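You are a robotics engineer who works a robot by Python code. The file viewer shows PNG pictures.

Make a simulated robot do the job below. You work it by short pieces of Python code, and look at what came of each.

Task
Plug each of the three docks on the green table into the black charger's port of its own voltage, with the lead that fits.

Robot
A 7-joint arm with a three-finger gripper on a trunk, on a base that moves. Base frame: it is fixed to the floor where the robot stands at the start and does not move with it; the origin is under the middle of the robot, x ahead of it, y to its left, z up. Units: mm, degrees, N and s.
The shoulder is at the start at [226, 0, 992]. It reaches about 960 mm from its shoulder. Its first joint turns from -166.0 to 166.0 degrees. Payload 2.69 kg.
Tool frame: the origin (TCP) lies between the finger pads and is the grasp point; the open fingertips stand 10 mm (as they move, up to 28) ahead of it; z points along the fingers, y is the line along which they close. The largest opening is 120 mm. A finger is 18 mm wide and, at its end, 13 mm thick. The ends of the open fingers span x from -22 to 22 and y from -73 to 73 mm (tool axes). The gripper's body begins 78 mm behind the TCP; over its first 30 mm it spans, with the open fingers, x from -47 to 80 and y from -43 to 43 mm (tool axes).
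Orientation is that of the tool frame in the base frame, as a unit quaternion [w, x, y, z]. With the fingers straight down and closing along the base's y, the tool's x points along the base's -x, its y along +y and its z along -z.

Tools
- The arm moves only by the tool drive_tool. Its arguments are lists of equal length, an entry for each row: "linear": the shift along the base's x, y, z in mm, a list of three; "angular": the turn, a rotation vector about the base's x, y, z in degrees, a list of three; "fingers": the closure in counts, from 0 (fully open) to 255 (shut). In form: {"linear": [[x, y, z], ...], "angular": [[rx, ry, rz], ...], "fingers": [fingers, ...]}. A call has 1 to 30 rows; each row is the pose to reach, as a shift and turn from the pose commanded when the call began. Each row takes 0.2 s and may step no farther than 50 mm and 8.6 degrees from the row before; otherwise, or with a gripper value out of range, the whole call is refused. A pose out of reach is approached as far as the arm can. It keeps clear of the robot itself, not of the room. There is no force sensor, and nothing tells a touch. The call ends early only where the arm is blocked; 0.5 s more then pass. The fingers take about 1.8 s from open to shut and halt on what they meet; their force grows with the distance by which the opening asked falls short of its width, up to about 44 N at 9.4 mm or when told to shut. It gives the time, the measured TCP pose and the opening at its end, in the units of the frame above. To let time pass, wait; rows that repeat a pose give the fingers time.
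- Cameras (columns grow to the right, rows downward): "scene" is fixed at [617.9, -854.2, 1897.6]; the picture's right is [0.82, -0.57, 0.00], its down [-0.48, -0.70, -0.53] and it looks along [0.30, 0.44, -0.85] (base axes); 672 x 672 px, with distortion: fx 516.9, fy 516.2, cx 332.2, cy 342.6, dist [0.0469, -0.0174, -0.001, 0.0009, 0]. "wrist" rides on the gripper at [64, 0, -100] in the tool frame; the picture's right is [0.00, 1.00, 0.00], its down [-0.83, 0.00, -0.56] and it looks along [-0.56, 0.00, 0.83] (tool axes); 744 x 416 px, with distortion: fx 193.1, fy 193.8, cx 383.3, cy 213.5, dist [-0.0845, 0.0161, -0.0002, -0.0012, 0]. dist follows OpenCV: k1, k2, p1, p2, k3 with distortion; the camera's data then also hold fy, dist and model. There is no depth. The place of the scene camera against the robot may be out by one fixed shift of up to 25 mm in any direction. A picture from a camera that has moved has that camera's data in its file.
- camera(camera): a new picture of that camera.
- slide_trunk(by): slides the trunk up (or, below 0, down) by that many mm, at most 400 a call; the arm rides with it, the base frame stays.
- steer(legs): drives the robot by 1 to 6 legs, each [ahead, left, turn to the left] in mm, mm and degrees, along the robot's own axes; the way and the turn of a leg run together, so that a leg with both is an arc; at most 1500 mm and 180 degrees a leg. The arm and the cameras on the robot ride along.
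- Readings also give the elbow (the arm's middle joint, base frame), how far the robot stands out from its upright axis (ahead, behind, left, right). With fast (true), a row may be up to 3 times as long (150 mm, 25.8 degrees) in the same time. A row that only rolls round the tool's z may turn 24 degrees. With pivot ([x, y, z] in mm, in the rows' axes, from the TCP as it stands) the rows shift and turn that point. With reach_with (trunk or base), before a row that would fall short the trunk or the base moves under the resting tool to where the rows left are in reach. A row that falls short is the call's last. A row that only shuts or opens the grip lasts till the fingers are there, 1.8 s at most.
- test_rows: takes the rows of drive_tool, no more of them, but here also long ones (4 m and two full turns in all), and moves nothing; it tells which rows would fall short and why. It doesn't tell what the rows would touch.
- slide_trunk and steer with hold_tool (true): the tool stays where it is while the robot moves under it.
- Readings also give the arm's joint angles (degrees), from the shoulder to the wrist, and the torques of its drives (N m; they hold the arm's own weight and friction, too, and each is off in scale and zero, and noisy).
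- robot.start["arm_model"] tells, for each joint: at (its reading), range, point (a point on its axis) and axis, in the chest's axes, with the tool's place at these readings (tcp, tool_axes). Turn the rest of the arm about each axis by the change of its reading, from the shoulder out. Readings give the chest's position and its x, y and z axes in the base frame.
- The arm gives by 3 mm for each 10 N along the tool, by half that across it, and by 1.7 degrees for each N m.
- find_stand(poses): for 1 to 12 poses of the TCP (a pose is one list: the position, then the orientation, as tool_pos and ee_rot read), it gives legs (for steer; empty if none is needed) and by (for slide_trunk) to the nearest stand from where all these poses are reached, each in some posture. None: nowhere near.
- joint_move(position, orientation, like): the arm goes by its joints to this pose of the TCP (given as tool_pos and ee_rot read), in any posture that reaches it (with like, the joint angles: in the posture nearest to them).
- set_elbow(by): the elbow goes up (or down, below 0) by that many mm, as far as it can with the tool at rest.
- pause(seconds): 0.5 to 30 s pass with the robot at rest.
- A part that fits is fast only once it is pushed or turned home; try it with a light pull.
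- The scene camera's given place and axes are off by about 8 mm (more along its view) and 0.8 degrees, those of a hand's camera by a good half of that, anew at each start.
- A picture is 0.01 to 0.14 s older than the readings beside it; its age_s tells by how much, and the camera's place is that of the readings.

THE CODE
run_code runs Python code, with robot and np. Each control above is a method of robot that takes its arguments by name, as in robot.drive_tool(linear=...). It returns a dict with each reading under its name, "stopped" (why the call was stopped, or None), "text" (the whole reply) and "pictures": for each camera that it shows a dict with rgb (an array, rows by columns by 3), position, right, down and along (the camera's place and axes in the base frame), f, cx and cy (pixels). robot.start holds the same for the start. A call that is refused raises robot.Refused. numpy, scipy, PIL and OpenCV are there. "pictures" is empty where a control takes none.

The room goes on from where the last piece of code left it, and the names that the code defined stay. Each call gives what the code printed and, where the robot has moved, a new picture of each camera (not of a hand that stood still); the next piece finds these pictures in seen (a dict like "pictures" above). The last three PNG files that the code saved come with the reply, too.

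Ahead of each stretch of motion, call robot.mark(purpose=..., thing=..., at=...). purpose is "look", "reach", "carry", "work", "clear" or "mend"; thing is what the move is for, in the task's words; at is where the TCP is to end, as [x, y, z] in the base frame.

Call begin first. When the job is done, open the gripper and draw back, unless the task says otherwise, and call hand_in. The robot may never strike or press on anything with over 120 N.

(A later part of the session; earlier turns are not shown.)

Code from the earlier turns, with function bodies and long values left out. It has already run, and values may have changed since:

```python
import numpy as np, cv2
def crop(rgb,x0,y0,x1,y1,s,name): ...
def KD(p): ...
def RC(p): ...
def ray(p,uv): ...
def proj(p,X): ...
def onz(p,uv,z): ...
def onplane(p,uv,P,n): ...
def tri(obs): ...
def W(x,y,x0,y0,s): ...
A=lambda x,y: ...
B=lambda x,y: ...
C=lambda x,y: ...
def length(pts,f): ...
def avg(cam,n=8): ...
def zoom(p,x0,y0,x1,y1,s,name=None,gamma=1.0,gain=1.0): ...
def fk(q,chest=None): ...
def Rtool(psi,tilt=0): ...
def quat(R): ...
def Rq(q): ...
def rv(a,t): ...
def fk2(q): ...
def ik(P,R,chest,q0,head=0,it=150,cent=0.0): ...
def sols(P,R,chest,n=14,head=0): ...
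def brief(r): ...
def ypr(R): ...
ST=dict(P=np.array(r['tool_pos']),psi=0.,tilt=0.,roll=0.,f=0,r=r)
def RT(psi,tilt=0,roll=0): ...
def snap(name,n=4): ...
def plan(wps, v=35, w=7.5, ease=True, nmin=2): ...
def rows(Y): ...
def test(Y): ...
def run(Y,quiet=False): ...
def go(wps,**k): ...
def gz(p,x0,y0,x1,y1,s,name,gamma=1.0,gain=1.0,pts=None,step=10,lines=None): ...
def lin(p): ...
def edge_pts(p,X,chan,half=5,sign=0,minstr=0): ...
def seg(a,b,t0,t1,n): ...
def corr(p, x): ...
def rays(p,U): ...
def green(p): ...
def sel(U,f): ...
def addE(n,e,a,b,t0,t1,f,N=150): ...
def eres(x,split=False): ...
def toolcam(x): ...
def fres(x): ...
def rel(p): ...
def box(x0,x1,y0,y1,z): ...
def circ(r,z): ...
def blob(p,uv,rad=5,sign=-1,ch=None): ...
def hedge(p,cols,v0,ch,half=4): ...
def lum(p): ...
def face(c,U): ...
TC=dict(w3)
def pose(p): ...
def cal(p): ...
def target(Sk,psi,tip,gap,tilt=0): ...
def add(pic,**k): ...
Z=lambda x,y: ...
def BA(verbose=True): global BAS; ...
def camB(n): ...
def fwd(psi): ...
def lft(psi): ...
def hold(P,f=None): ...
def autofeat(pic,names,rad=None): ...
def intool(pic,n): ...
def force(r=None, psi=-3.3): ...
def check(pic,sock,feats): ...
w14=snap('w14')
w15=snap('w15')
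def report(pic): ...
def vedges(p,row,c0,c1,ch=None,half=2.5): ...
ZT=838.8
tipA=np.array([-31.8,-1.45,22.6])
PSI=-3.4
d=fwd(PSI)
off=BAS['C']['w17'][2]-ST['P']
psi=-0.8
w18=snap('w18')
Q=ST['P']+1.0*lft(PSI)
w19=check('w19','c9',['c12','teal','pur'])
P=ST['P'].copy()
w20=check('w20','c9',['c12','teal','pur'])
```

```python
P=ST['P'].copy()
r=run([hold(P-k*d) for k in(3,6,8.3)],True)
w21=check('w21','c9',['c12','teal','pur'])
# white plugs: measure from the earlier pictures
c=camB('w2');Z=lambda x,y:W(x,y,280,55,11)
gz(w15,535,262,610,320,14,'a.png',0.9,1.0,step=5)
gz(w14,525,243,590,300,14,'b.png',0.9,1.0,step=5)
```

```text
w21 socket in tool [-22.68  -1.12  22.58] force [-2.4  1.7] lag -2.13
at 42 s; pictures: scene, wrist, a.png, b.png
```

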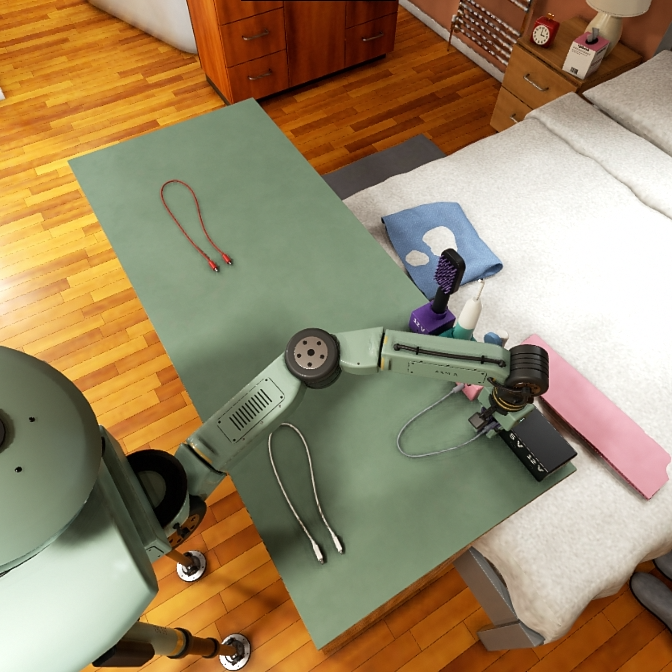

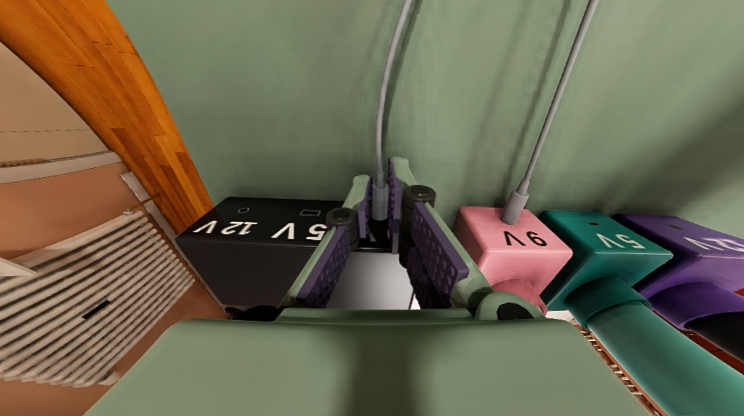

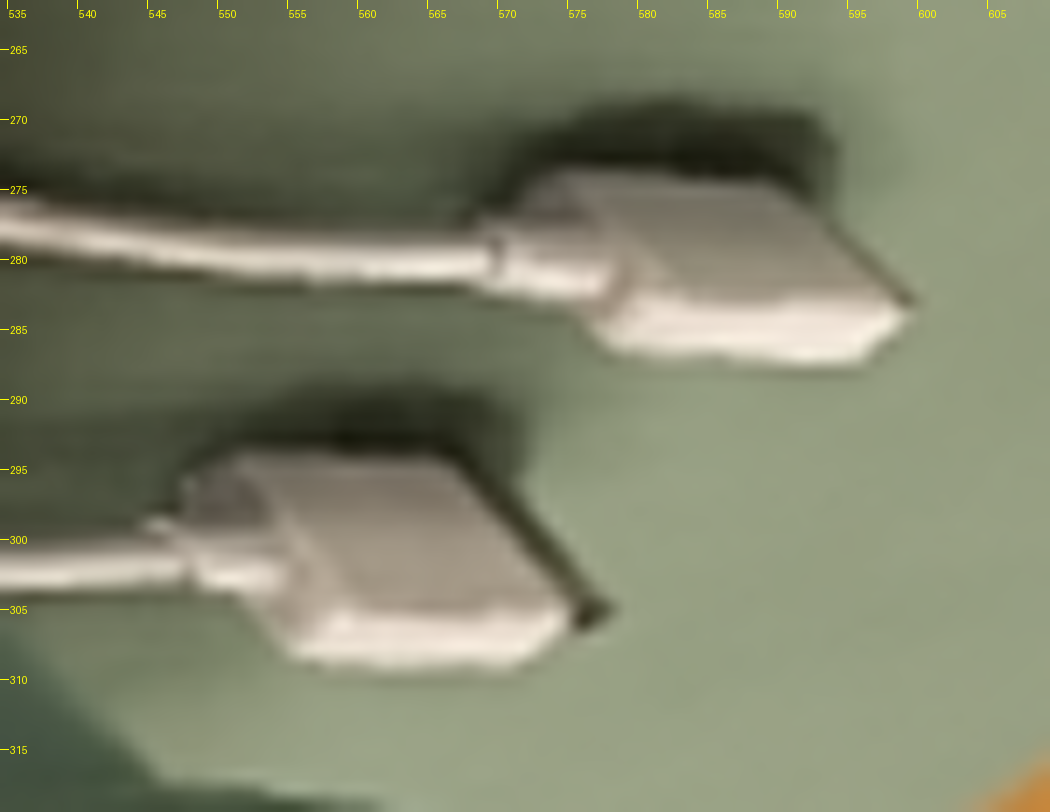

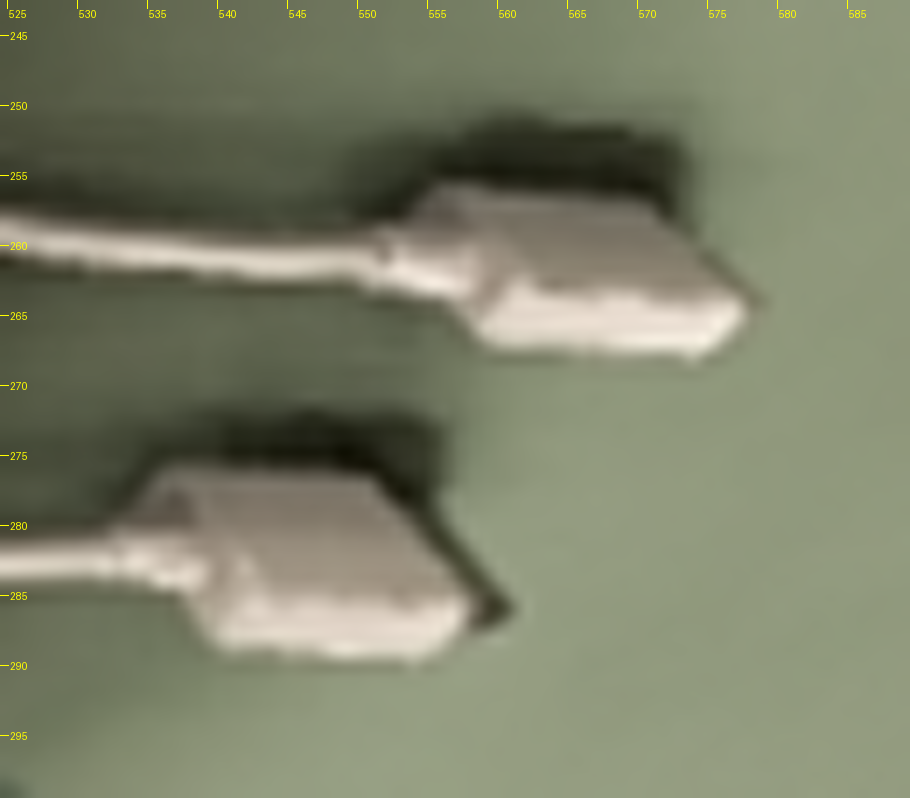

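```python
r=run([hold(ST['P']-1.0*d)],True)
w22=check('w22','c9',['c12','teal','pur'])
Z2=lambda x,y:W(x,y,280,55,11);Z15=lambda x,y:W(x,y,535,262,14);Z14=lambda x,y:W(x,y,525,243,14)
c2_=camB('w2');c15=cal(w15);c14=cal(w14)
pts={'C top rear +x':(Z2(742,562),Z15(690,300),Z14(520,290)),'C top rear -x':(Z2(682,530),Z15(605,350),Z14(482,350)),'C top front +x':(Z2(650,835),Z15(912,305),Z14(750,305)),'C top front -x':(Z2(583,803),Z15(862,366),Z14(702,358)),
'A top rear +x':(Z2(298,292),Z15(345,612),Z14(255,598)),'A top rear -x':(Z2(217,253),Z15(290,658),Z14(212,648)),'A top front +x':(Z2(218,600),Z15(572,612),Z14(474,602)),'A top front -x':(Z2(134,560),Z15(520,670),Z14(422,660))}
for n,(a,b,c) in pts.items(): print(n,*tri([(c2_,a),(c15,b),(c14,c)]))
print('C tip',tri([(c2_,Z2(600,882)),(c15,Z15(922,303))]))
print('A tip',tri([(c2_,Z2(168,684)),(c15,Z15(605,620))]))
print('bottom',[onz(c15,Z15(*u),ZT) for u in[(560,170),(775,180),(235,452),(450,455)]])
```

```text
w22 socket in tool [-22.45  -0.74  22.18] force [-5.5  1. ] lag -3.28
C top rear +x [ 745.83 -679.57  851.72] [array([0.4, 0.3]), array([-1.7, -0.4]), array([1.2, 0.5])]
C top rear -x [ 739.45 -678.12  851.94] [array([-0.5, -0.7]), array([ 0.1, -0.3]), array([ 0.4, -0.1])]
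C top front +x [ 742.72 -703.98  851.39] [array([ 0. , -0.1]), array([-0.4, -0.3]), array([0.4, 0.3])]
C top front -x [ 736.35 -702.76  852.24] [array([-0.1, -0.3]), array([-0.6, -0.6]), array([0.8, 0.4])]
A top rear +x [ 706.87 -670.43  854.6 ] [array([-0. , -0.2]), array([-0.5, -0.4]), array([0.6, 0.3])]
A top rear -x [ 699.86 -669.33  854.77] [array([-0.5, -0.7]), array([-0.2, -0.4]), array([0.6, 0.1])]
A top front +x [ 703.48 -695.62  854.17] [array([0.1, 0. ]), array([-0.2, -0.5]), array([0.2, 0.4])]
A top front -x [ 696.06 -694.05  855.16] [array([-0.3, -0.5]), array([-0.4, -0.5]), array([0.7, 0.3])]
C tip (array([ 738.96, -710.19,  849.25]), [array([0.1, 0.1]), array([-0.1,  0.1])])
A tip (array([ 699.07, -703.65,  853.08]), [array([-0.4, -0.5]), array([ 0.4, -0.3])])
bottom [array([ 745.03, -681.74,  838.8 ]), array([ 742.18, -704.33,  838.8 ]), array([ 705.92, -672.69,  838.8 ]), array([ 703.16, -696.61,  838.8 ])]
at 42 s; pictures: scene, wrist
```

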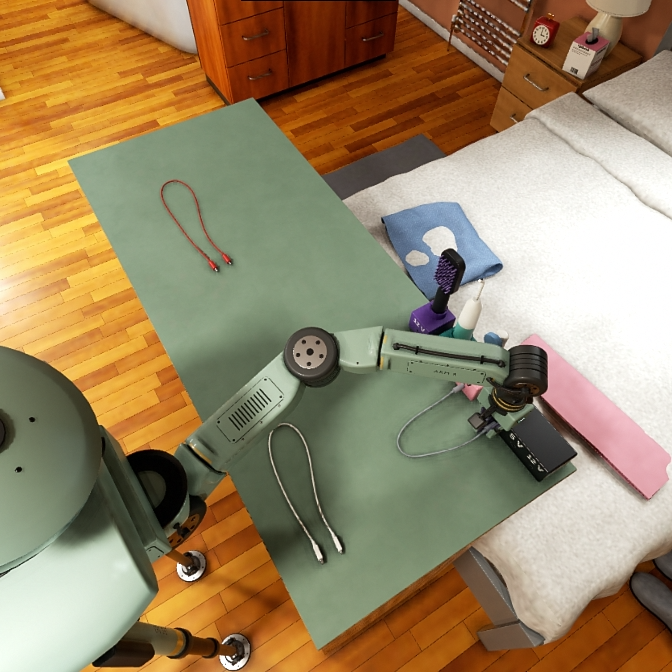

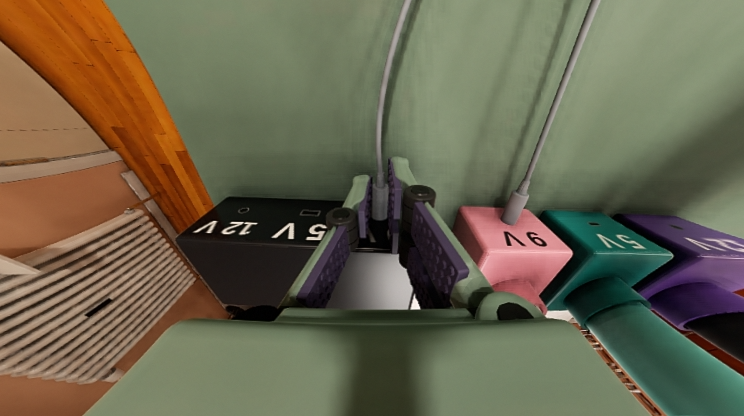

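```python
P=ST['P'].copy()
robot.mark(purpose='clear',thing='grey lead, thick plug',at=(P-12*d+[0,0,22]).tolist())
r=run([hold(P,205)],True)
Cc=np.array([741.1,-691.1,0]);pc=-97.3
Q=Cc+11.5*lft(pc);Q[2]=889
robot.mark(purpose='reach',thing='white lead, small plug',at=Q.tolist())
Y=plan([[*(P-12*d+[0,0,20]),-1,0,0,190],[1050,-686,920,-14,0,0,185],[830,-692,915,-80,0,0,185],[*Q,pc,0,0,185]]);print(len(Y));test(Y)
r=run(Y)
w23=snap('w23');print(pose(w23)[0],ypr(pose(w23)[1]))
gz(w23,295,130,415,230,9,'a.png',1.0,1.0,step=5)
s6=avg('scene',5);gz(s6,380,350,560,490,6,'b.png',0.8)
gz(w18,295,212,335,238,24,'c.png',0.5,1.3,step=5)
```

```text
15
every row is in reach
t 46.7 pos [752.1, -692.7, 888.0] ypr [-97.06  -0.08  -0.09] open 33.4 stop None
  q [-32.1, 105.0, 71.3, 135.9, -113.7, -91.7, -9.6] tau [0.61, 10.73, -8.65, -2.8, -0.06, -0.01, -0.01] chest [414.3, -494.2, 994.1]
  err [-0.41 -0.14 -1.  ]
[ 752.13 -693.18  887.32] [-97.12  -0.05  -0.04]
at 47 s; pictures: scene, wrist, a.png, b.png, c.png
```

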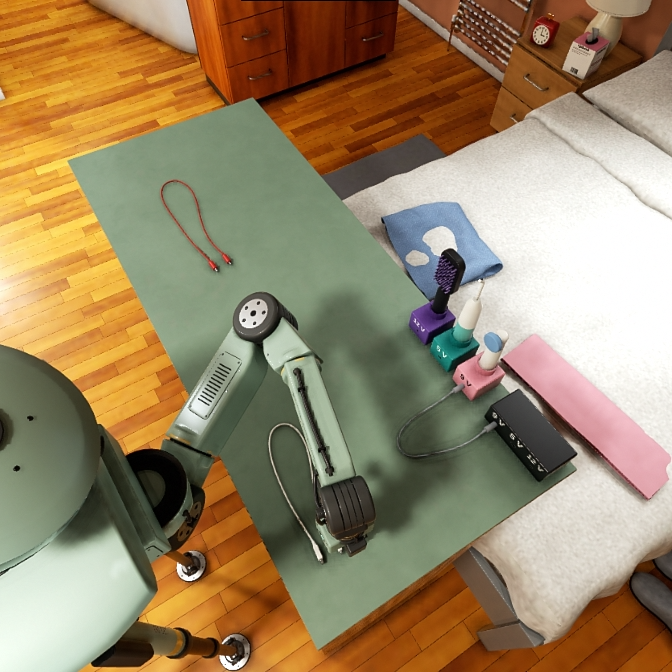

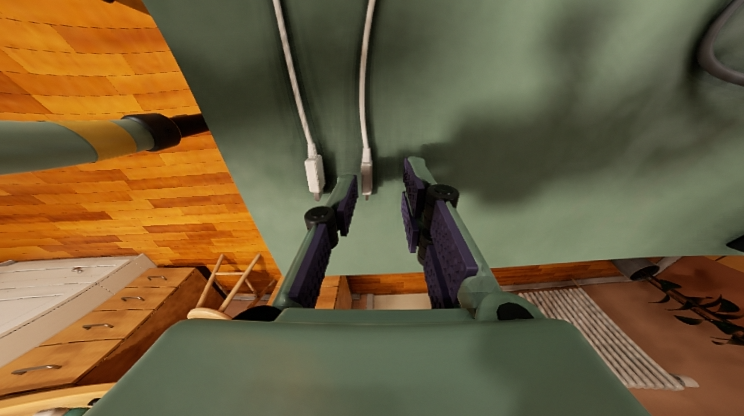

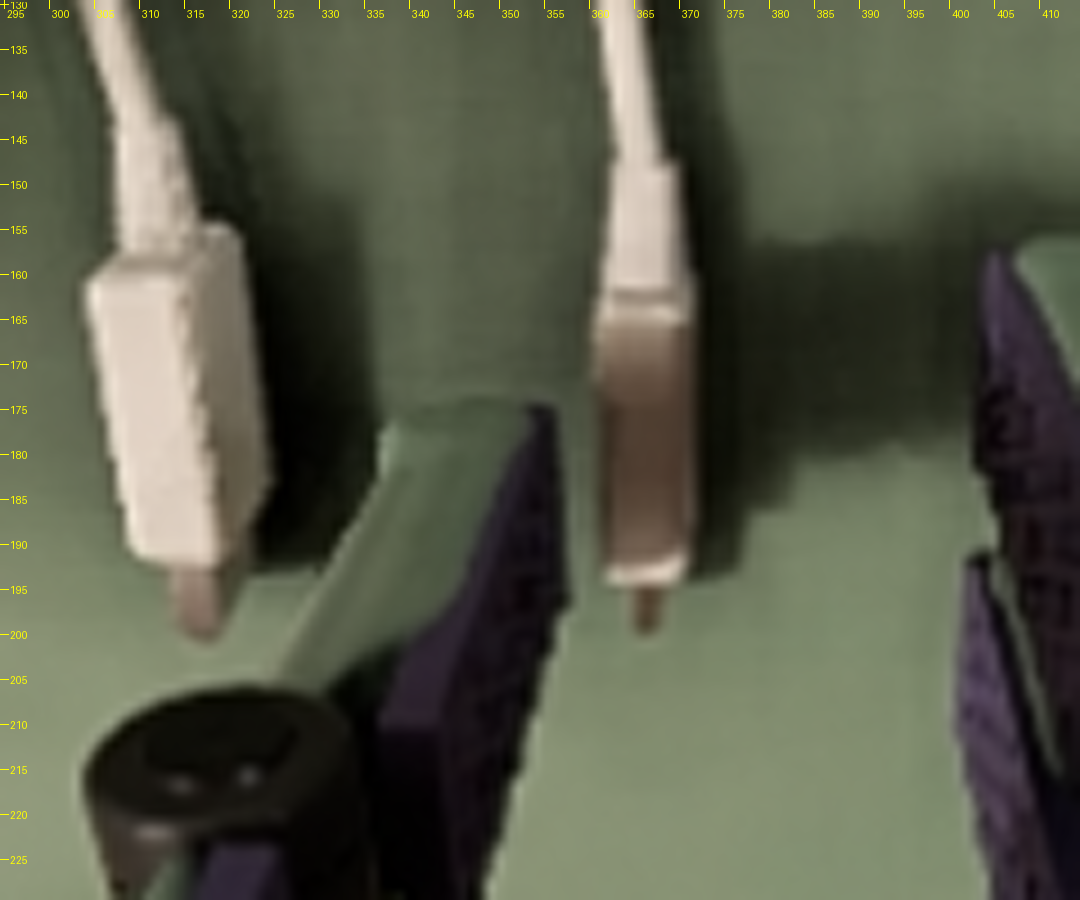

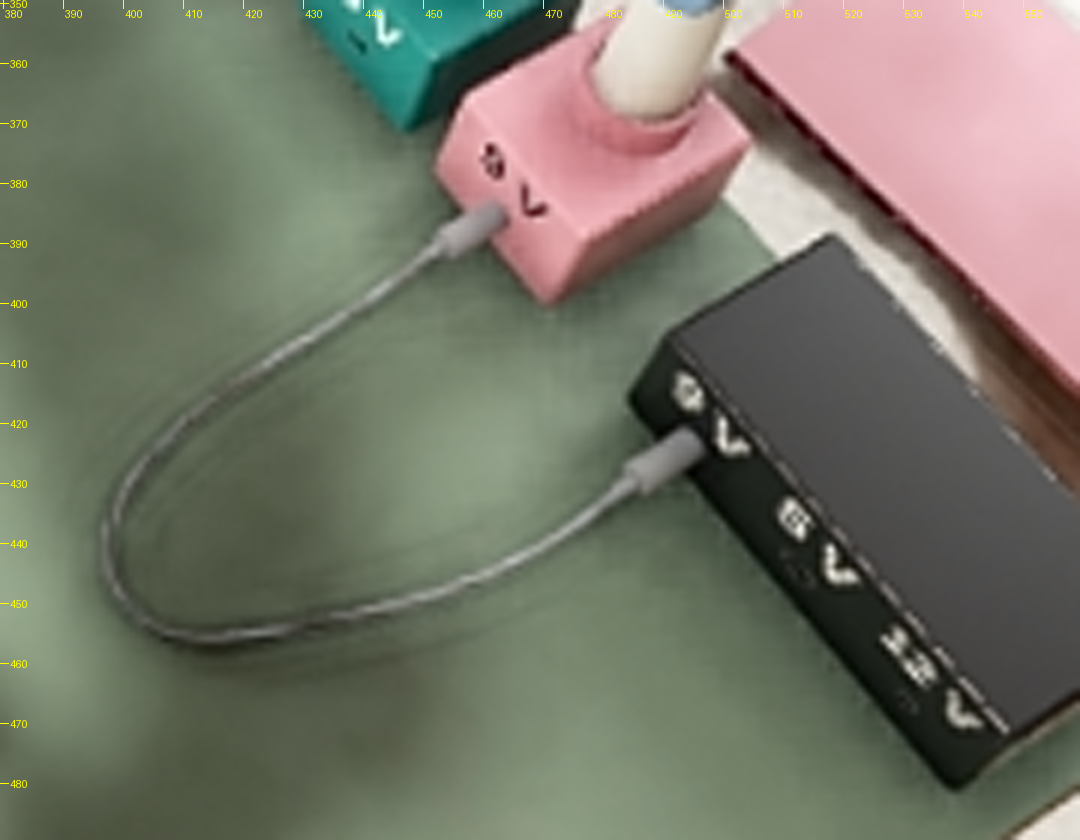

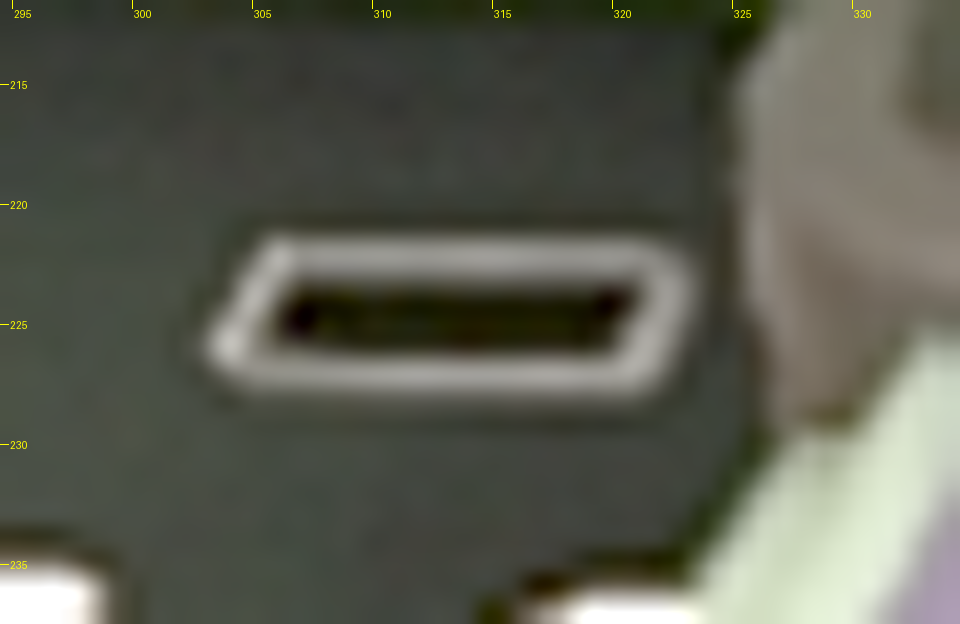

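```python
c=cal(w23);Pm,Rp=pose(w23)
for n,uv,h in[('C rearL',(360.6,164),13),('C rearR',(370.3,164),13),('C frontL',(361.6,194),13),('C frontR',(370.6,194),13),('C tip',(366.5,200),10.7),('A rearL',(304,160),16),('A frontL',(309,191),16),('A frontR',(318.8,192.3),16),('A tip',(316,200.8),14)]:
    X=onz(c,uv,ZT+h);print(n,X,Rp.T@(X-Pm))
print('thumb',onz(TC,(356.3,174.5),28),onz(TC,(357.7,196),28))
```

```text
C rearL [ 739.48 -677.63  851.8 ] [ 13.83 -14.46  35.54]
C rearR [ 746.55 -678.47  851.8 ] [13.87 -7.34 35.54]
C frontL [ 735.9  -702.25  851.8 ] [-11.04 -14.96  35.52]
C frontR [ 743.08 -703.09  851.8 ] [-10.98  -7.73  35.52]
C tip [ 738.54 -709.47  849.5 ] [-17.88 -11.44  37.81]
A rearL [ 700.08 -668.59  854.8 ] [ 17.92 -54.68  32.58]
A frontL [ 695.78 -693.13  854.8 ] [ -6.96 -55.9   32.55]
A frontR [ 703.21 -695.2   854.8 ] [ -8.09 -48.28  32.55]
A tip [ 697.71 -703.47  852.8 ] [-16.99 -52.71  34.54]
thumb [  8.74 -17.08  28.  ] [ -8.73 -17.15  28.  ]
at 47 s; pictures: none, as the robot has not moved
```

```python
P=ST['P'].copy();L=lft(pc);z0=ZT+28.3+0.5
def at(l,h,b=0): X=P+l*L+b*fwd(pc);X[2]=z0+h;return hold(X)
robot.mark(purpose='work',thing='white lead, small plug: tip it flat',at=at(12.5,12.2)[:3])
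r=run([at(0,15),at(0,9.5),at(0.5,8.5),at(2.4,9.5),at(4.4,10.7),at(6.4,11.7),at(9.4,12.2),at(12.5,12.2)])
w24=snap('w24');print(pose(w24)[0],ypr(pose(w24)[1]))
gz(w24,295,130,415,230,9,'a.png',1.0,1.0,step=5)
```

```text
t 48.6 pos [765.3, -694.4, 879.5] ypr [-97.06  -0.16  -0.01] open 33.4 stop None
  q [-32.1, 104.0, 73.1, 134.7, -111.6, -91.8, -7.8] tau [0.35, 10.45, -8.18, -2.75, 0.13, 0.01, 0.0] chest [414.3, -494.2, 994.1]
  err [ 0.39 -0.25 -0.3 ]
[ 765.33 -694.51  879.75] [-97.13  -0.08   0.02]
at 49 s; pictures: scene, wrist, a.png
```

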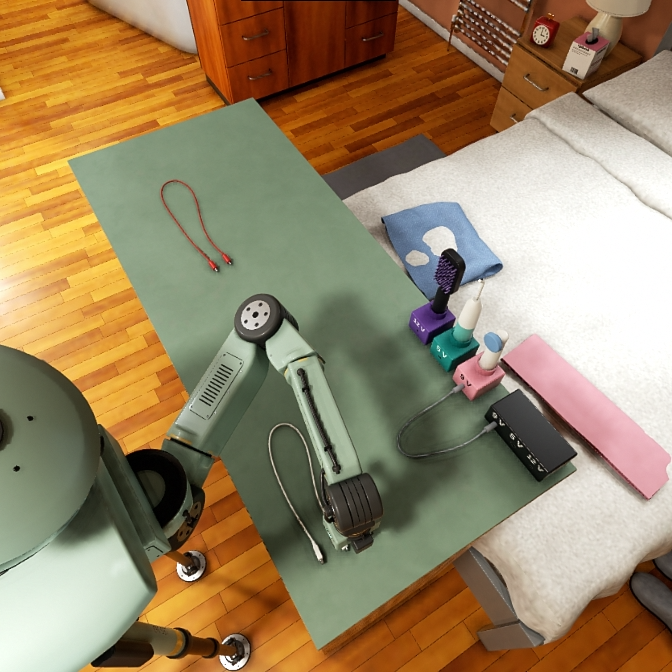

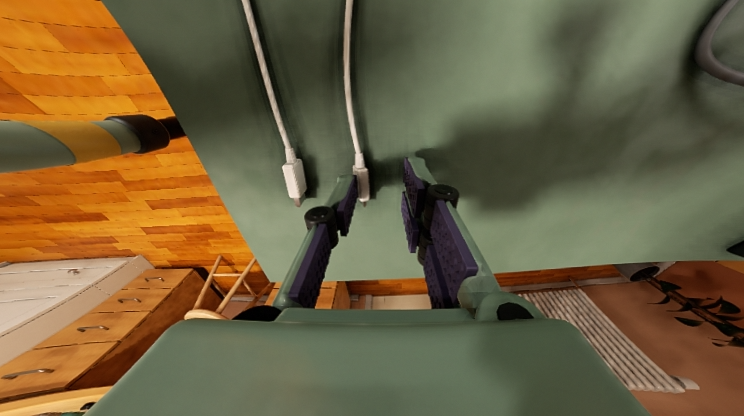

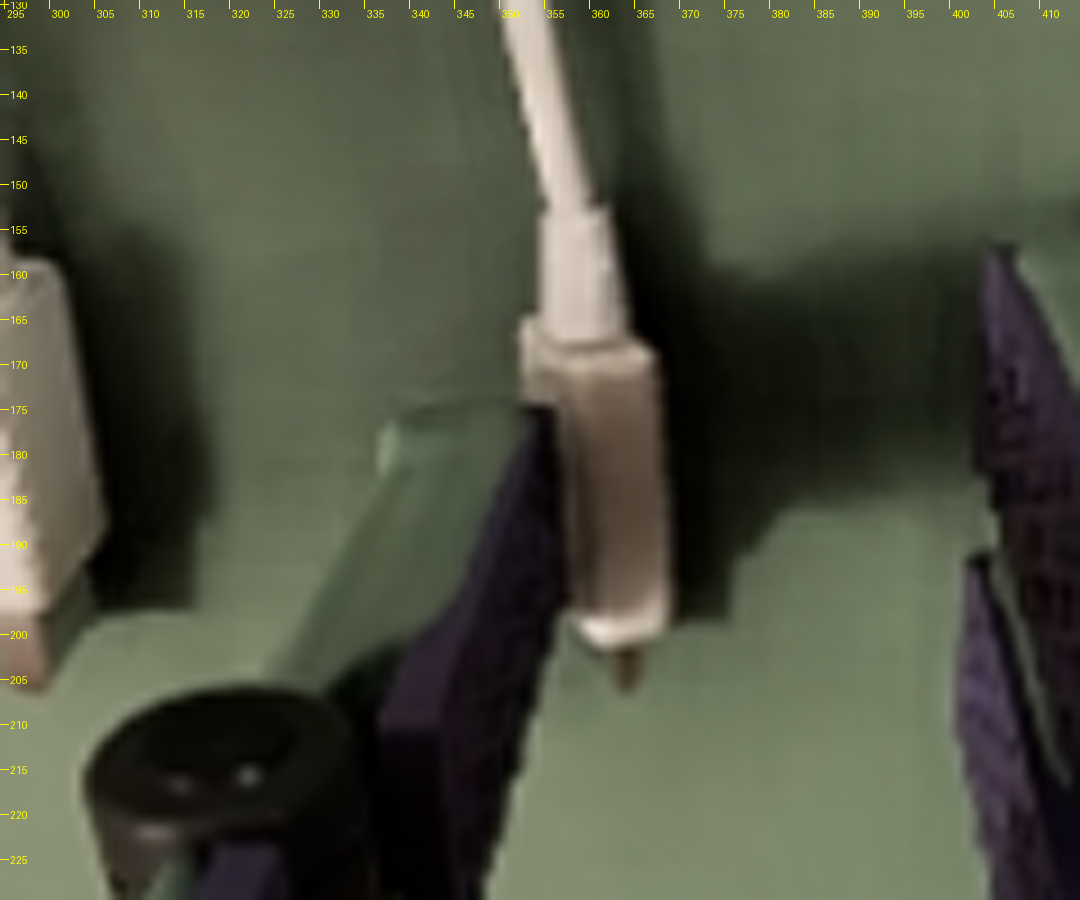

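```python
robot.mark(purpose='work',thing='white lead, small plug: tip it flat',at=at(23.5,8.5)[:3])
r=run([at(14.5,12.6),at(16.5,12.5),at(19,11.6),at(21.5,10),at(23.5,8.5)])
w25=snap('w25');print(pose(w25)[0],ypr(pose(w25)[1]))
gz(w25,265,130,415,230,8,'a.png',1.0,1.0,step=5)
```

```text
t 49.9 pos [775.2, -696.4, 876.1] ypr [-97.06  -0.08  -0.09] open 33.4 stop None
  q [-32.1, 103.3, 74.2, 133.3, -110.5, -92.0, -6.3] tau [0.37, 10.35, -8.12, -2.74, 0.44, -0.16, 0.05] chest [414.0, -494.2, 994.2]
  err [-0.62 -0.85  0.  ]
[ 775.12 -695.58  875.98] [-97.17  -0.04  -0.08]
at 50 s; pictures: scene, wrist, a.png
```

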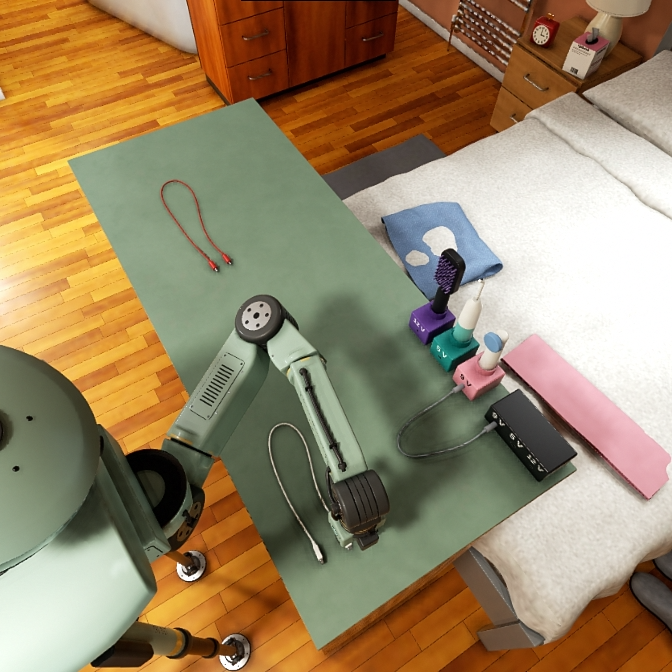

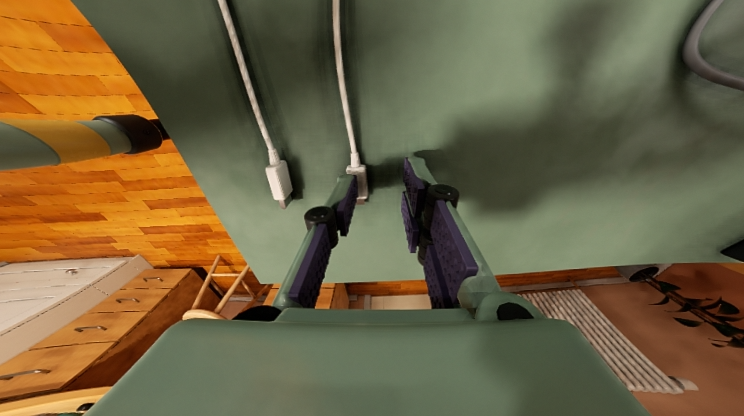

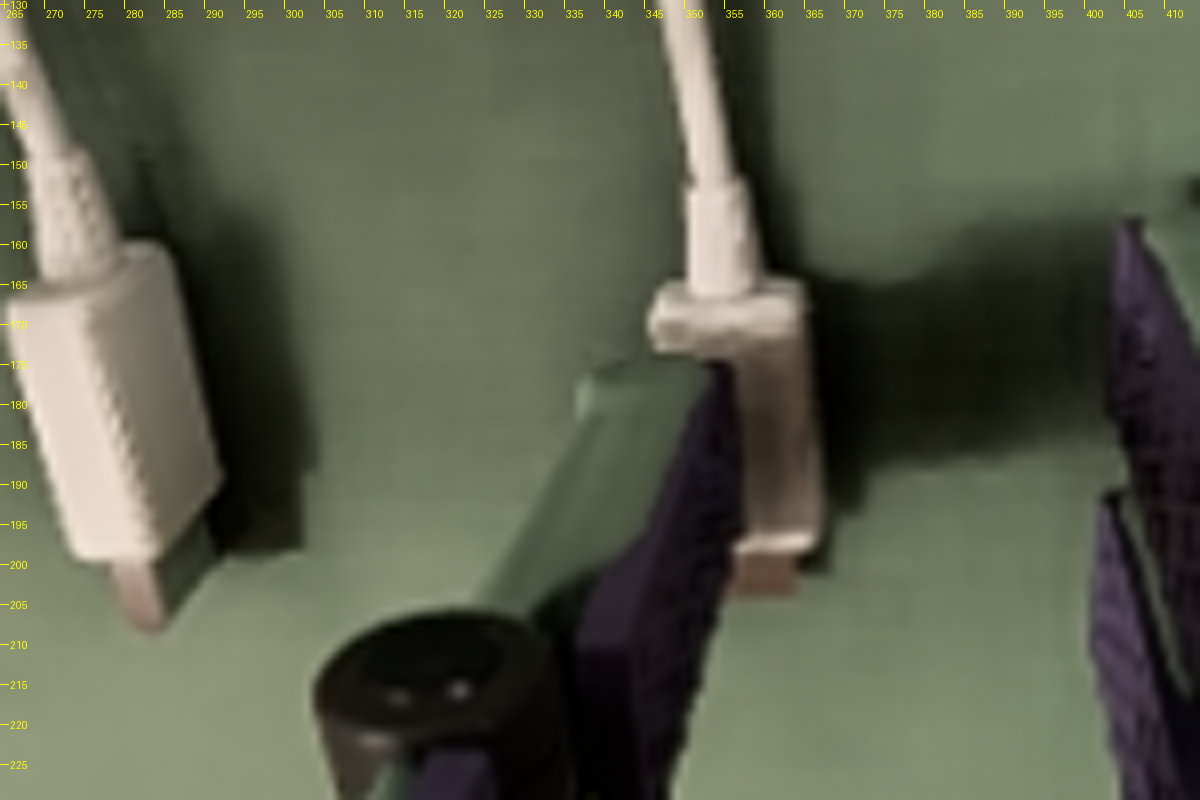

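```python
c=cal(w25);Pm,Rp=pose(w25);Xs={}
for n,uv,h in[('rearL',(345.6,169.5),6.7),('rearR',(365,169.3),6.7),('frontR',(367.2,198.3),6.7),('tipR',(363.8,204),4.7),('relief',(353.8,152.5),5)]:
    X=onz(c,uv,ZT+h);Xs[n]=X;print(n,X,Rp.T@(X-Pm))
hd=np.degrees(np.arctan2(*(Xs['frontR']-Xs['rearR'])[1::-1]));print(hd)
Cf=Xs['frontR']-6.5*lft(hd)
Q=Cf-23.2*fwd(hd);Q[2]=879
robot.mark(purpose='reach',thing='white lead, small plug',at=[*Q[:2],868.0])
r=run([hold(ST['P']+[0,0,3.5]-1*L),[*((ST['P']+Q)/2+[0,0,3]),(pc+hd)/2,0,0,187],[*Q,hd,0,0,190]])
w26=snap('w26');print(pose(w26)[0],ypr(pose(w26)[1]))
gz(w26,335,140,425,230,11,'a.png',1.0,1.0,step=5)
```

```text
rearL [ 751.8  -681.04  845.5 ] [ 11.5  -24.9   30.52]
rearR [ 765.7  -682.57  845.5 ] [ 11.71 -10.93  30.5 ]
frontR [ 763.48 -706.28  845.5 ] [-12.09 -10.17  30.48]
tipR [ 759.58 -712.28  843.5 ] [-18.53 -13.29  32.48]
relief [ 759.74 -670.15  843.8 ] [ 23.29 -18.39  32.22]
-95.3455315870053
t 51.0 pos [760.6, -682.6, 878.8] ypr [-95.27   0.08  -0.08] open 29.9 stop None
  q [-34.4, 104.5, 72.1, 136.3, -112.8, -91.4, -9.2] tau [0.6, 9.95, -8.15, -2.72, -0.08, -0.04, 0.02] chest [414.5, -494.5, 991.1]
  err [ 1.43 -0.02 -0.2 ]
[ 760.04 -683.12  878.98] [-95.34   0.05  -0.07]
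at 51 s; pictures: scene, wrist, a.png
```

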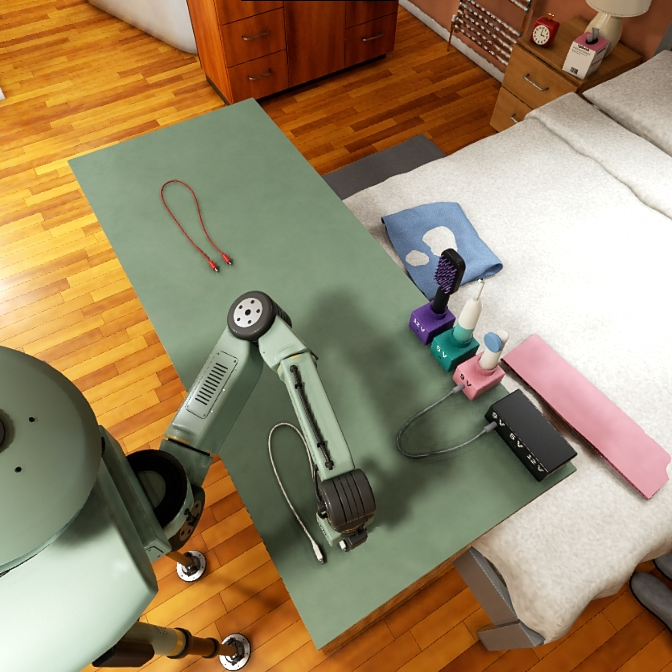

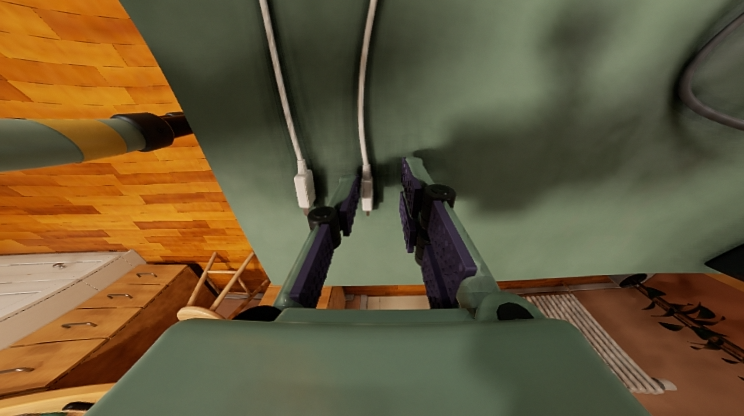

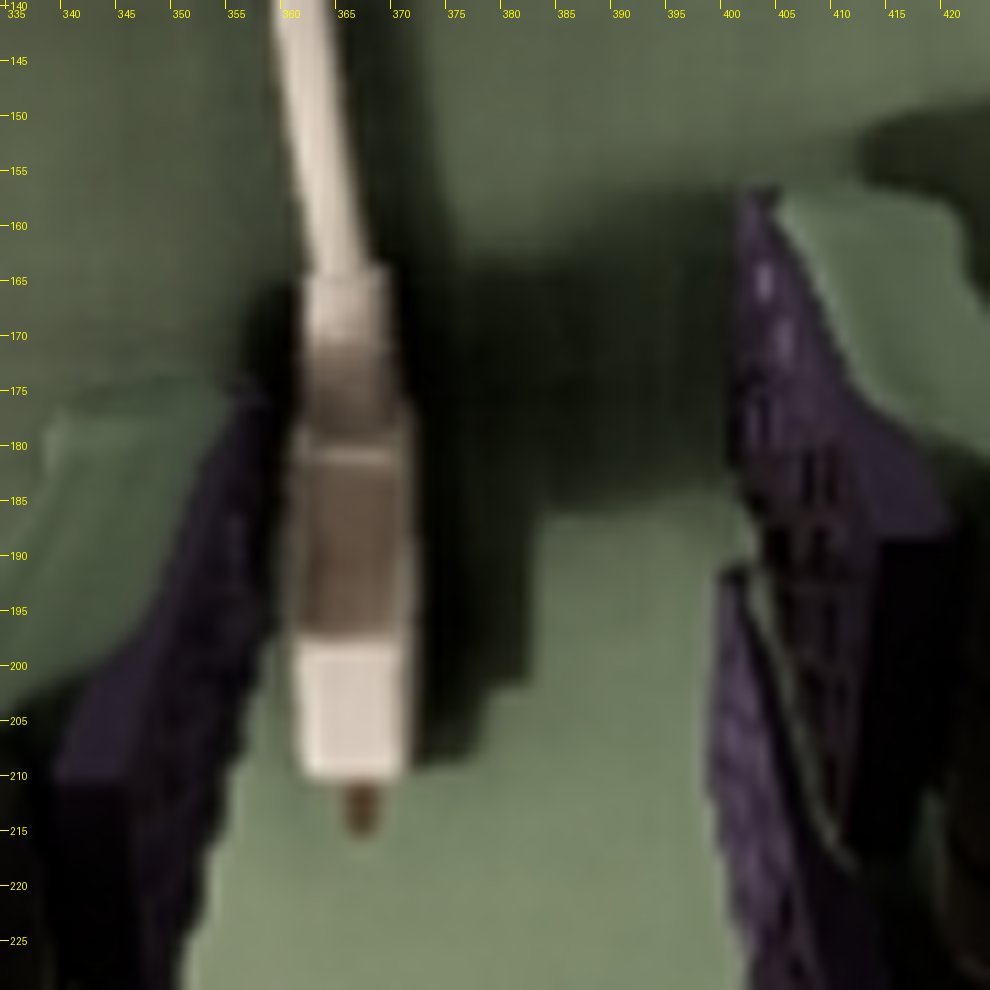

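```python
c=cal(w26);Pm,Rp=pose(w26);Xs={}
for n,uv,h in[('rearL',(360.8,181),13),('rearR',(371.3,181),13),('frontL',(361.8,210.2),13),('frontR',(371.3,210.2),13)]:
    X=onz(c,uv,ZT+h);Xs[n]=X;print(n,X,Rp.T@(X-Pm))
tb=BAS['x'][5:9];print(tb);CORN=np.array([tb[1],tb[2],ZT]);EA=-tb[3]
def outside(X): return -(np.array(X)-CORN)@lft(EA)
q0=np.array(ST['r']['joint angles']);ch=np.array(ST['r']['chest position'])
for chest in [ch,ch+[0,-150,0],ch+[0,-150,-100],ch+[-60,-250,0]]:
  for xe,hd in[(900,-58),(960,-50)]:
    Pp=CORN+(xe-CORN[0])*fwd(EA)-18*lft(EA)+[0,0,3];R=RT(hd,0,90);P=Pp-R@[0,0,23]
    print(chest,P.round(0),hd)
    for q,m,el in sols(P,R,chest,n=8): print('   ',q.round(0),round(m),el.round(0))
print(q0)
```

```text
rearL [ 746.42 -677.77  851.8 ] [  4.08 -14.02  27.19]
rearR [ 754.   -678.43  851.8 ] [ 4.14 -6.42 27.18]
frontL [ 743.53 -702.79  851.8 ] [-21.09 -14.57  27.22]
frontR [ 751.07 -703.42  851.8 ] [-21.03  -7.01  27.21]
[ 838.73  615.97 -811.42    3.42]
[ 414.5 -494.5  991.1] [ 879. -859.  842.] -58
    [102.  32. -41.  95. 111. -86.  28.] 29 [ 494. -707.  700.]
    [-66. -42. 117.  95. 123. -75.  23.] 24 [ 439. -736.  733.]
    [ 115.   94. -117.   95.   21.   58.  148.] 24 [ 391. -834. 1003.]
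[ 414.5 -494.5  991.1] [ 941. -865.  842.] -50
    [ 93.  43. -45.  80. 119. -85.  21.] 30 [ 526. -758.  744.]
    [ 101.   94. -117.   80.   21.   66.  151.] 21 [ 476. -854.  997.]
    [-81. -48. 122.  80. 128. -79.  17.] 18 [ 500. -777.  765.]
[ 414.5 -644.5  991.1] [ 879. -859.  842.] -58
    [135.  42. -91. 123. 120. -56.  28.] 24 [ 370. -838.  722.]
    [ 129.   19.  -74.  123.  -76.   77. -143.] 24 [ 460. -765.  654.]
    [ 122.   92. -116.  123.   23.   36.  139.] 24 [ 350. -967.  991.]
    [ 91.   8. -29. 123.  96. -91.  40.] 24 [ 530. -724.  639.]
    [ 45.   7.  20. 123.  93. -97.  40.] 18 [ 562. -708.  638.]
[ 414.5 -644.5  991.1] [ 941. -865.  842.] -50
    [ 80.  18. -27. 110.  99. -88.  36.] 27 [ 556. -781.  659.]
    [  75.   17.  -21.  110.  -82.   90. -144.] 25 [ 564. -775.  657.]
    [ 103.  102. -123.  110. -142.  -48.  -49.] 22 [ 461. -998. 1044.]
[ 414.5 -644.5  891.1] [ 879. -859.  842.] -58
    [ 74.  19. -11. 128.  97. -90.  56.] 19 [ 562. -787.  562.]
    [121.  38. -67. 128. 112. -63.  49.] 19 [ 424. -861.  616.]
    [ 125.  103. -105.  128.   30.   36.  146.] 19 [ 339. -953.  960.]
    [ 124.  107. -108.  128. -143.  -39.  -41.] 17 [ 350. -952.  987.]
[ 414.5 -644.5  891.1] [ 941. -865.  842.] -50
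    [ 82.  30. -30. 115. 103. -82.  49.] 32 [ 562. -844.  593.]
    [  96.   36.  -48.  115.  -70.   73. -134.] 32 [ 517. -876.  613.]
    [-76. -43. 120. 115. 117. -65.  43.] 23 [ 484. -902.  639.]
[ 354.5 -744.5  991.1] [ 879. -859.  842.] -58
    [  5.  -0.  42. 131.  83. -81.  42.] 16 [ 477. -770.  631.]
    [-47. -18.  85. 131.  90. -64.  43.] 16 [ 407. -846.  647.]
    [ 49.  -0.  -3. 131.  83. -82.  42.] 16 [ 478. -769.  631.]
    [ 125.   48. -102.  131.  109.  -33.   36.] 16 [ 330. -981.  747.]
[ 354.5 -744.5  991.1] [ 941. -865.  842.] -50
    [ 42.  11.  -1. 117.  85. -83.  39.] 30 [ 533. -815.  645.]
    [-78. -29. 106. 117. 101. -59.  38.] 30 [ 449. -928.  680.]
    [ 18.  12.  26. 117.  82. -88.  38.] 27 [ 553. -793.  646.]
[ -34.4  104.5   72.1  136.3 -112.8  -91.4   -9.2]
at 51 s; pictures: none, as the robot has not moved
```

```python
def follow(poses,q,chest):
    out=[]
    for P,R in poses:
        q,e,m,el=ik(P,R,chest,q,cent=0.15,it=25);out.append((q,e,m,el))
    return out
for dch in [(0,0,0),(0,0,40),(0,-150,40),(0,-250,40)]:
  chest=ch+dch
  for xe in(850,950):
    for hd,ro in[(-72,78),(-65,85),(-58,90),(-80,75)]:
        Pp=CORN+(xe-CORN[0])*fwd(EA)-18*lft(EA)+[0,0,3]
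        ps=[(ST['P']+(Pp+[0,0,23]-ST['P'])*t,RT(-96+(hd+96)*t)) for t in np.linspace(0,1,4)]+[(Pp-RT(hd,0,a)@[0,0,23+50*np.sin(a/ro*np.pi)],RT(hd,0,a)) for a in np.linspace(0,ro,8)]
        o=follow(ps,q0,chest);print(dch,xe,hd,ro,'q',o[-1][0].round(0),'err',round(max(a[1] for a in o),3),'minmargin',round(min(a[2] for a in o[2:])),'elbow',o[-1][3].round(0))
```

```text
(0, 0, 0) 850 -72 78 q [  39.  121.  133.  115.  -77. -114.  -69.] err 0.0 minmargin 1 elbow [ 749. -714. 1156.]
(0, 0, 0) 850 -65 85 q [  48.  120.  144.  107.  -85. -115.  -71.] err 0.004 minmargin 0 elbow [ 715. -751. 1148.]
(0, 0, 0) 850 -58 90 q [  53.  117.  147.   99.  -90. -115.  -71.] err 0.133 minmargin 0 elbow [ 699. -773. 1130.]
(0, 0, 0) 850 -80 75 q [  32.  121.  127.  122.  -69. -113.  -66.] err 0.0 minmargin 2 elbow [ 772. -686. 1158.]
(0, 0, 0) 950 -72 78 q [  26.  116.  129.  107.  -61. -111.  -56.] err 0.0 minmargin 4 elbow [ 801. -667. 1129.]
(0, 0, 0) 950 -65 85 q [  35.  115.  138.   99.  -67. -115.  -59.] err 0.0 minmargin 0 elbow [ 777. -709. 1119.]
(0, 0, 0) 950 -58 90 q [  43.  114.  147.   90.  -75. -115.  -60.] err 0.027 minmargin 0 elbow [ 751. -742. 1108.]
(0, 0, 0) 950 -80 75 q [  18.  115.  122.  115.  -52. -110.  -51.] err 0.0 minmargin 5 elbow [ 823. -629. 1125.]
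(0, 0, 40) 850 -72 78 q [  41.  117.  137.  113.  -76. -113.  -72.] err 0.0 minmargin 2 elbow [ 750. -732. 1169.]
(0, 0, 40) 850 -65 85 q [  49.  115.  146.  104.  -83. -115.  -74.] err 0.003 minmargin 0 elbow [ 721. -765. 1155.]
(0, 0, 40) 850 -58 90 q [  53.  112.  147.   96.  -88. -115.  -73.] err 0.143 minmargin 0 elbow [ 705. -783. 1136.]
(0, 0, 40) 850 -80 75 q [  35.  117.  132.  120.  -68. -112.  -70.] err 0.0 minmargin 3 elbow [ 770. -707. 1174.]
(0, 0, 40) 950 -72 78 q [  29.  112.  133.  105.  -60. -111.  -59.] err 0.0 minmargin 4 elbow [ 803. -682. 1144.]
(0, 0, 40) 950 -65 85 q [  37.  110.  140.   97.  -66. -115.  -61.] err 0.0 minmargin 0 elbow [ 780. -720. 1128.]
(0, 0, 40) 950 -58 90 q [  43.  108.  147.   87.  -73. -115.  -62.] err 0.039 minmargin 0 elbow [ 757. -750. 1114.]
(0, 0, 40) 950 -80 75 q [  21.  111.  127.  113.  -51. -109.  -55.] err 0.0 minmargin 6 elbow [ 824. -645. 1143.]
(0, -150, 40) 850 -72 78 q [  28.  120.  138.  138.  -73. -114.  -88.] err 0.05 minmargin 1 elbow [ 789. -817. 1191.]
(0, -150, 40) 850 -65 85 q [  37.  119.  146.  131.  -82. -115.  -92.] err 0.05 minmargin 0 elbow [ 766. -858. 1179.]
(0, -150, 40) 850 -58 90 q [  41.  116.  147.  124.  -89. -115.  -93.] err 0.098 minmargin 0 elbow [ 757. -878. 1164.]
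(0, -150, 40) 850 -80 75 q [  22.  121.  136.  145.  -64. -114.  -85.] err 0.051 minmargin 0 elbow [ 803. -790. 1194.]
(0, -150, 40) 950 -72 78 q [  11.  117.  134.  130.  -53. -113.  -69.] err 0.05 minmargin 2 elbow [ 836. -732. 1171.]
(0, -150, 40) 950 -65 85 q [  22.  116.  143.  123.  -63. -115.  -76.] err 0.05 minmargin 0 elbow [ 818. -788. 1167.]
(0, -150, 40) 950 -58 90 q [  29.  115.  147.  115.  -71. -115.  -78.] err 0.057 minmargin 0 elbow [ 803. -823. 1156.]
(0, -150, 40) 950 -80 75 q [   1.  114.  128.  136.  -41. -112.  -61.] err 0.05 minmargin 3 elbow [ 851. -679. 1160.]
(0, -250, 40) 850 -72 78 q [  20.  121.  145.  147.  -66. -115.  -99.] err 0.304 minmargin 0 elbow [ 810. -875. 1193.]
(0, -250, 40) 850 -65 85 q [  28.  118.  147.  145.  -76. -115. -104.] err 0.164 minmargin 0 elbow [ 799. -916. 1174.]
(0, -250, 40) 850 -58 90 q [  31.  116.  147.  138.  -84. -115. -105.] err 0.157 minmargin 0 elbow [ 794. -934. 1161.]
(0, -250, 40) 850 -80 75 q [  14.  123.  145.  147.  -53. -115.  -94.] err 0.477 minmargin 0 elbow [ 818. -841. 1203.]
(0, -250, 40) 950 -72 78 q [  -5.  117.  135.  142.  -41. -115.  -71.] err 0.029 minmargin 0 elbow [ 847. -741. 1172.]
(0, -250, 40) 950 -65 85 q [  11.  119.  147.  136.  -55. -115.  -83.] err 0.029 minmargin 0 elbow [ 834. -826. 1179.]
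(0, -250, 40) 950 -58 90 q [  17.  117.  147.  129.  -64. -115.  -86.] err 0.117 minmargin 0 elbow [ 830. -860. 1166.]
(0, -250, 40) 950 -80 75 q [ -21.  109.  127.  147.  -22. -115.  -53.] err 0.122 minmargin 0 elbow [ 848. -647. 1130.]
at 51 s; pictures: none, as the robot has not moved
```

```python
hd=-96.5
Cf=(Xs['frontL']+Xs['frontR'])/2
Q=Cf-21*fwd(hd);Q[2]=870.5
robot.mark(purpose='reach',thing='white lead, small plug',at=Q.tolist())
r=run([[*((ST['P']+Q)/2+[0,0,2]),-96,0,0,195],[*Q,hd,0,0,205],[*Q,hd,0,0,249]])
w27=snap('w27');print(pose(w27)[0],ypr(pose(w27)[1]))
gz(w27,345,150,415,240,10,'a.png',1.0,1.0,step=5)
hp=-80
Rear=CORN+(940-CORN[0])*fwd(EA)-17*lft(EA);QP=Rear+4*fwd(hp);QP[2]=870.6;print(QP)
Y=plan([[765,-677,884,-90,0,0,249],[860,-672,886,-66,0,0,249],[922,-750,882,-76,0,0,249],[*(QP-25*fwd(hp)+[0,0,5]),hp,0,0,249],[*QP,hp,0,0,249]],v=28,w=6);print(len(Y));test(Y)
```

```text
t 52.5 pos [748.8, -682.1, 869.2] ypr [-96.32  -0.     0.  ] open 7.9 stop None
  q [-34.1, 104.0, 72.8, 138.3, -112.0, -90.7, -10.0] tau [0.66, 10.65, -8.17, -2.7, -0.02, 0.0, -0.07] chest [414.5, -494.4, 991.1]
  err [-0.88  0.14 -1.3 ]
[ 750.03 -682.4   869.6 ] [-96.45  -0.08  -0.01]
[ 939.11 -851.64  870.6 ]
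14
every row is in reach
at 53 s; pictures: scene, wrist, a.png
```

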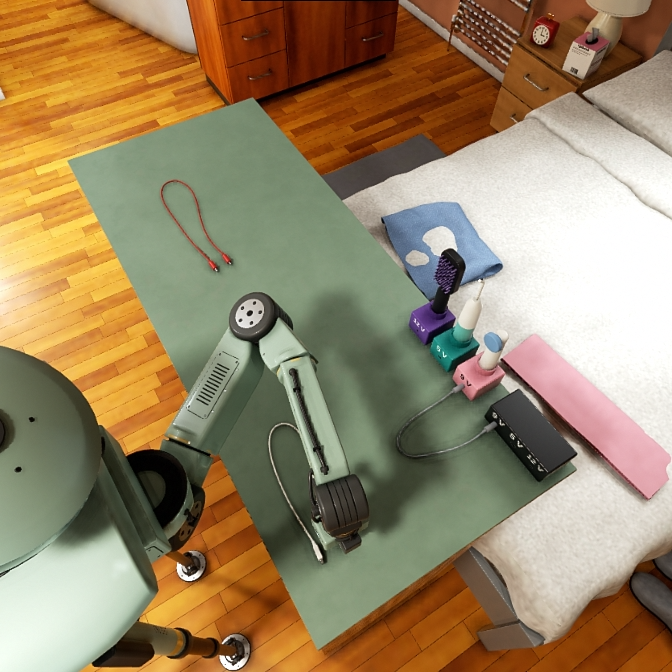

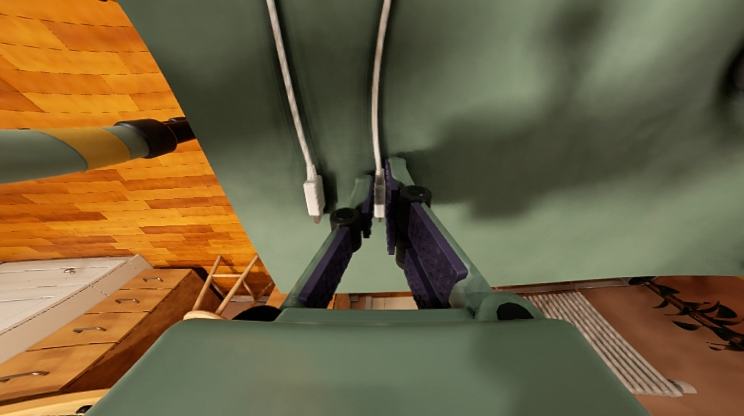

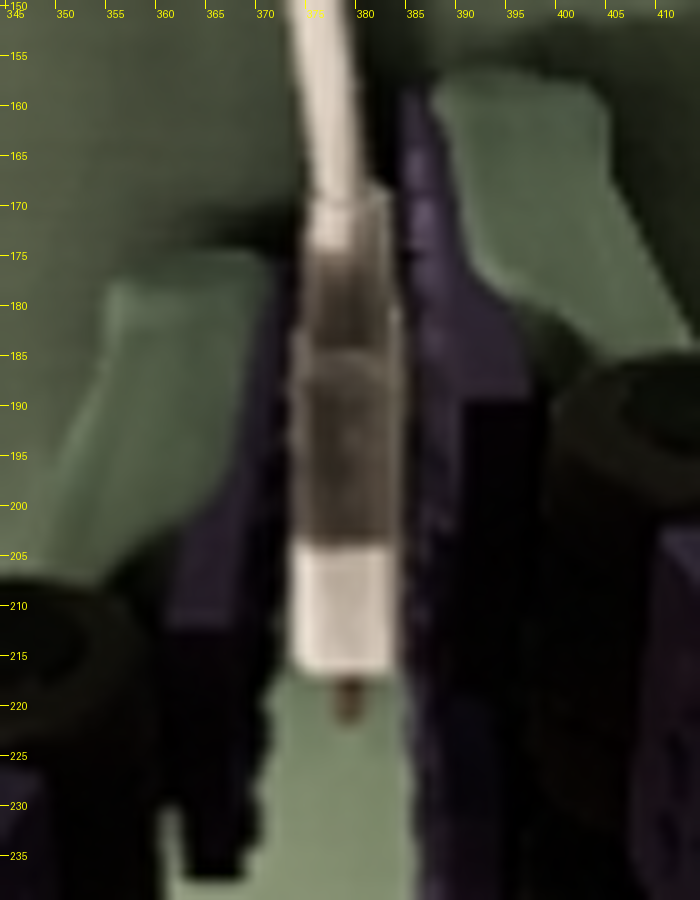

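```python
robot.mark(purpose='carry',thing='white lead, small plug to the table edge for a new grip',at=QP.tolist())
r=run(Y)
w28=snap('w28');print(pose(w28)[0],ypr(pose(w28)[1]))
gz(w28,320,110,440,250,7,'a.png',1.0,1.0,step=10)
```

```text
t 55.8 pos [939.3, -853.1, 869.1] ypr [-79.86   0.09   0.07] open 7.9 stop None
  q [-4.9, 103.3, 87.3, 88.1, -103.0, -93.0, -3.9] tau [0.29, 18.85, -10.96, -0.85, 0.15, 0.1, 0.02] chest [414.4, -494.8, 993.1]
  err [ 0.19 -1.46 -1.5 ]
[ 939.85 -852.88  870.17] [-79.92   0.04   0.14]
at 56 s; pictures: scene, wrist, a.png
```

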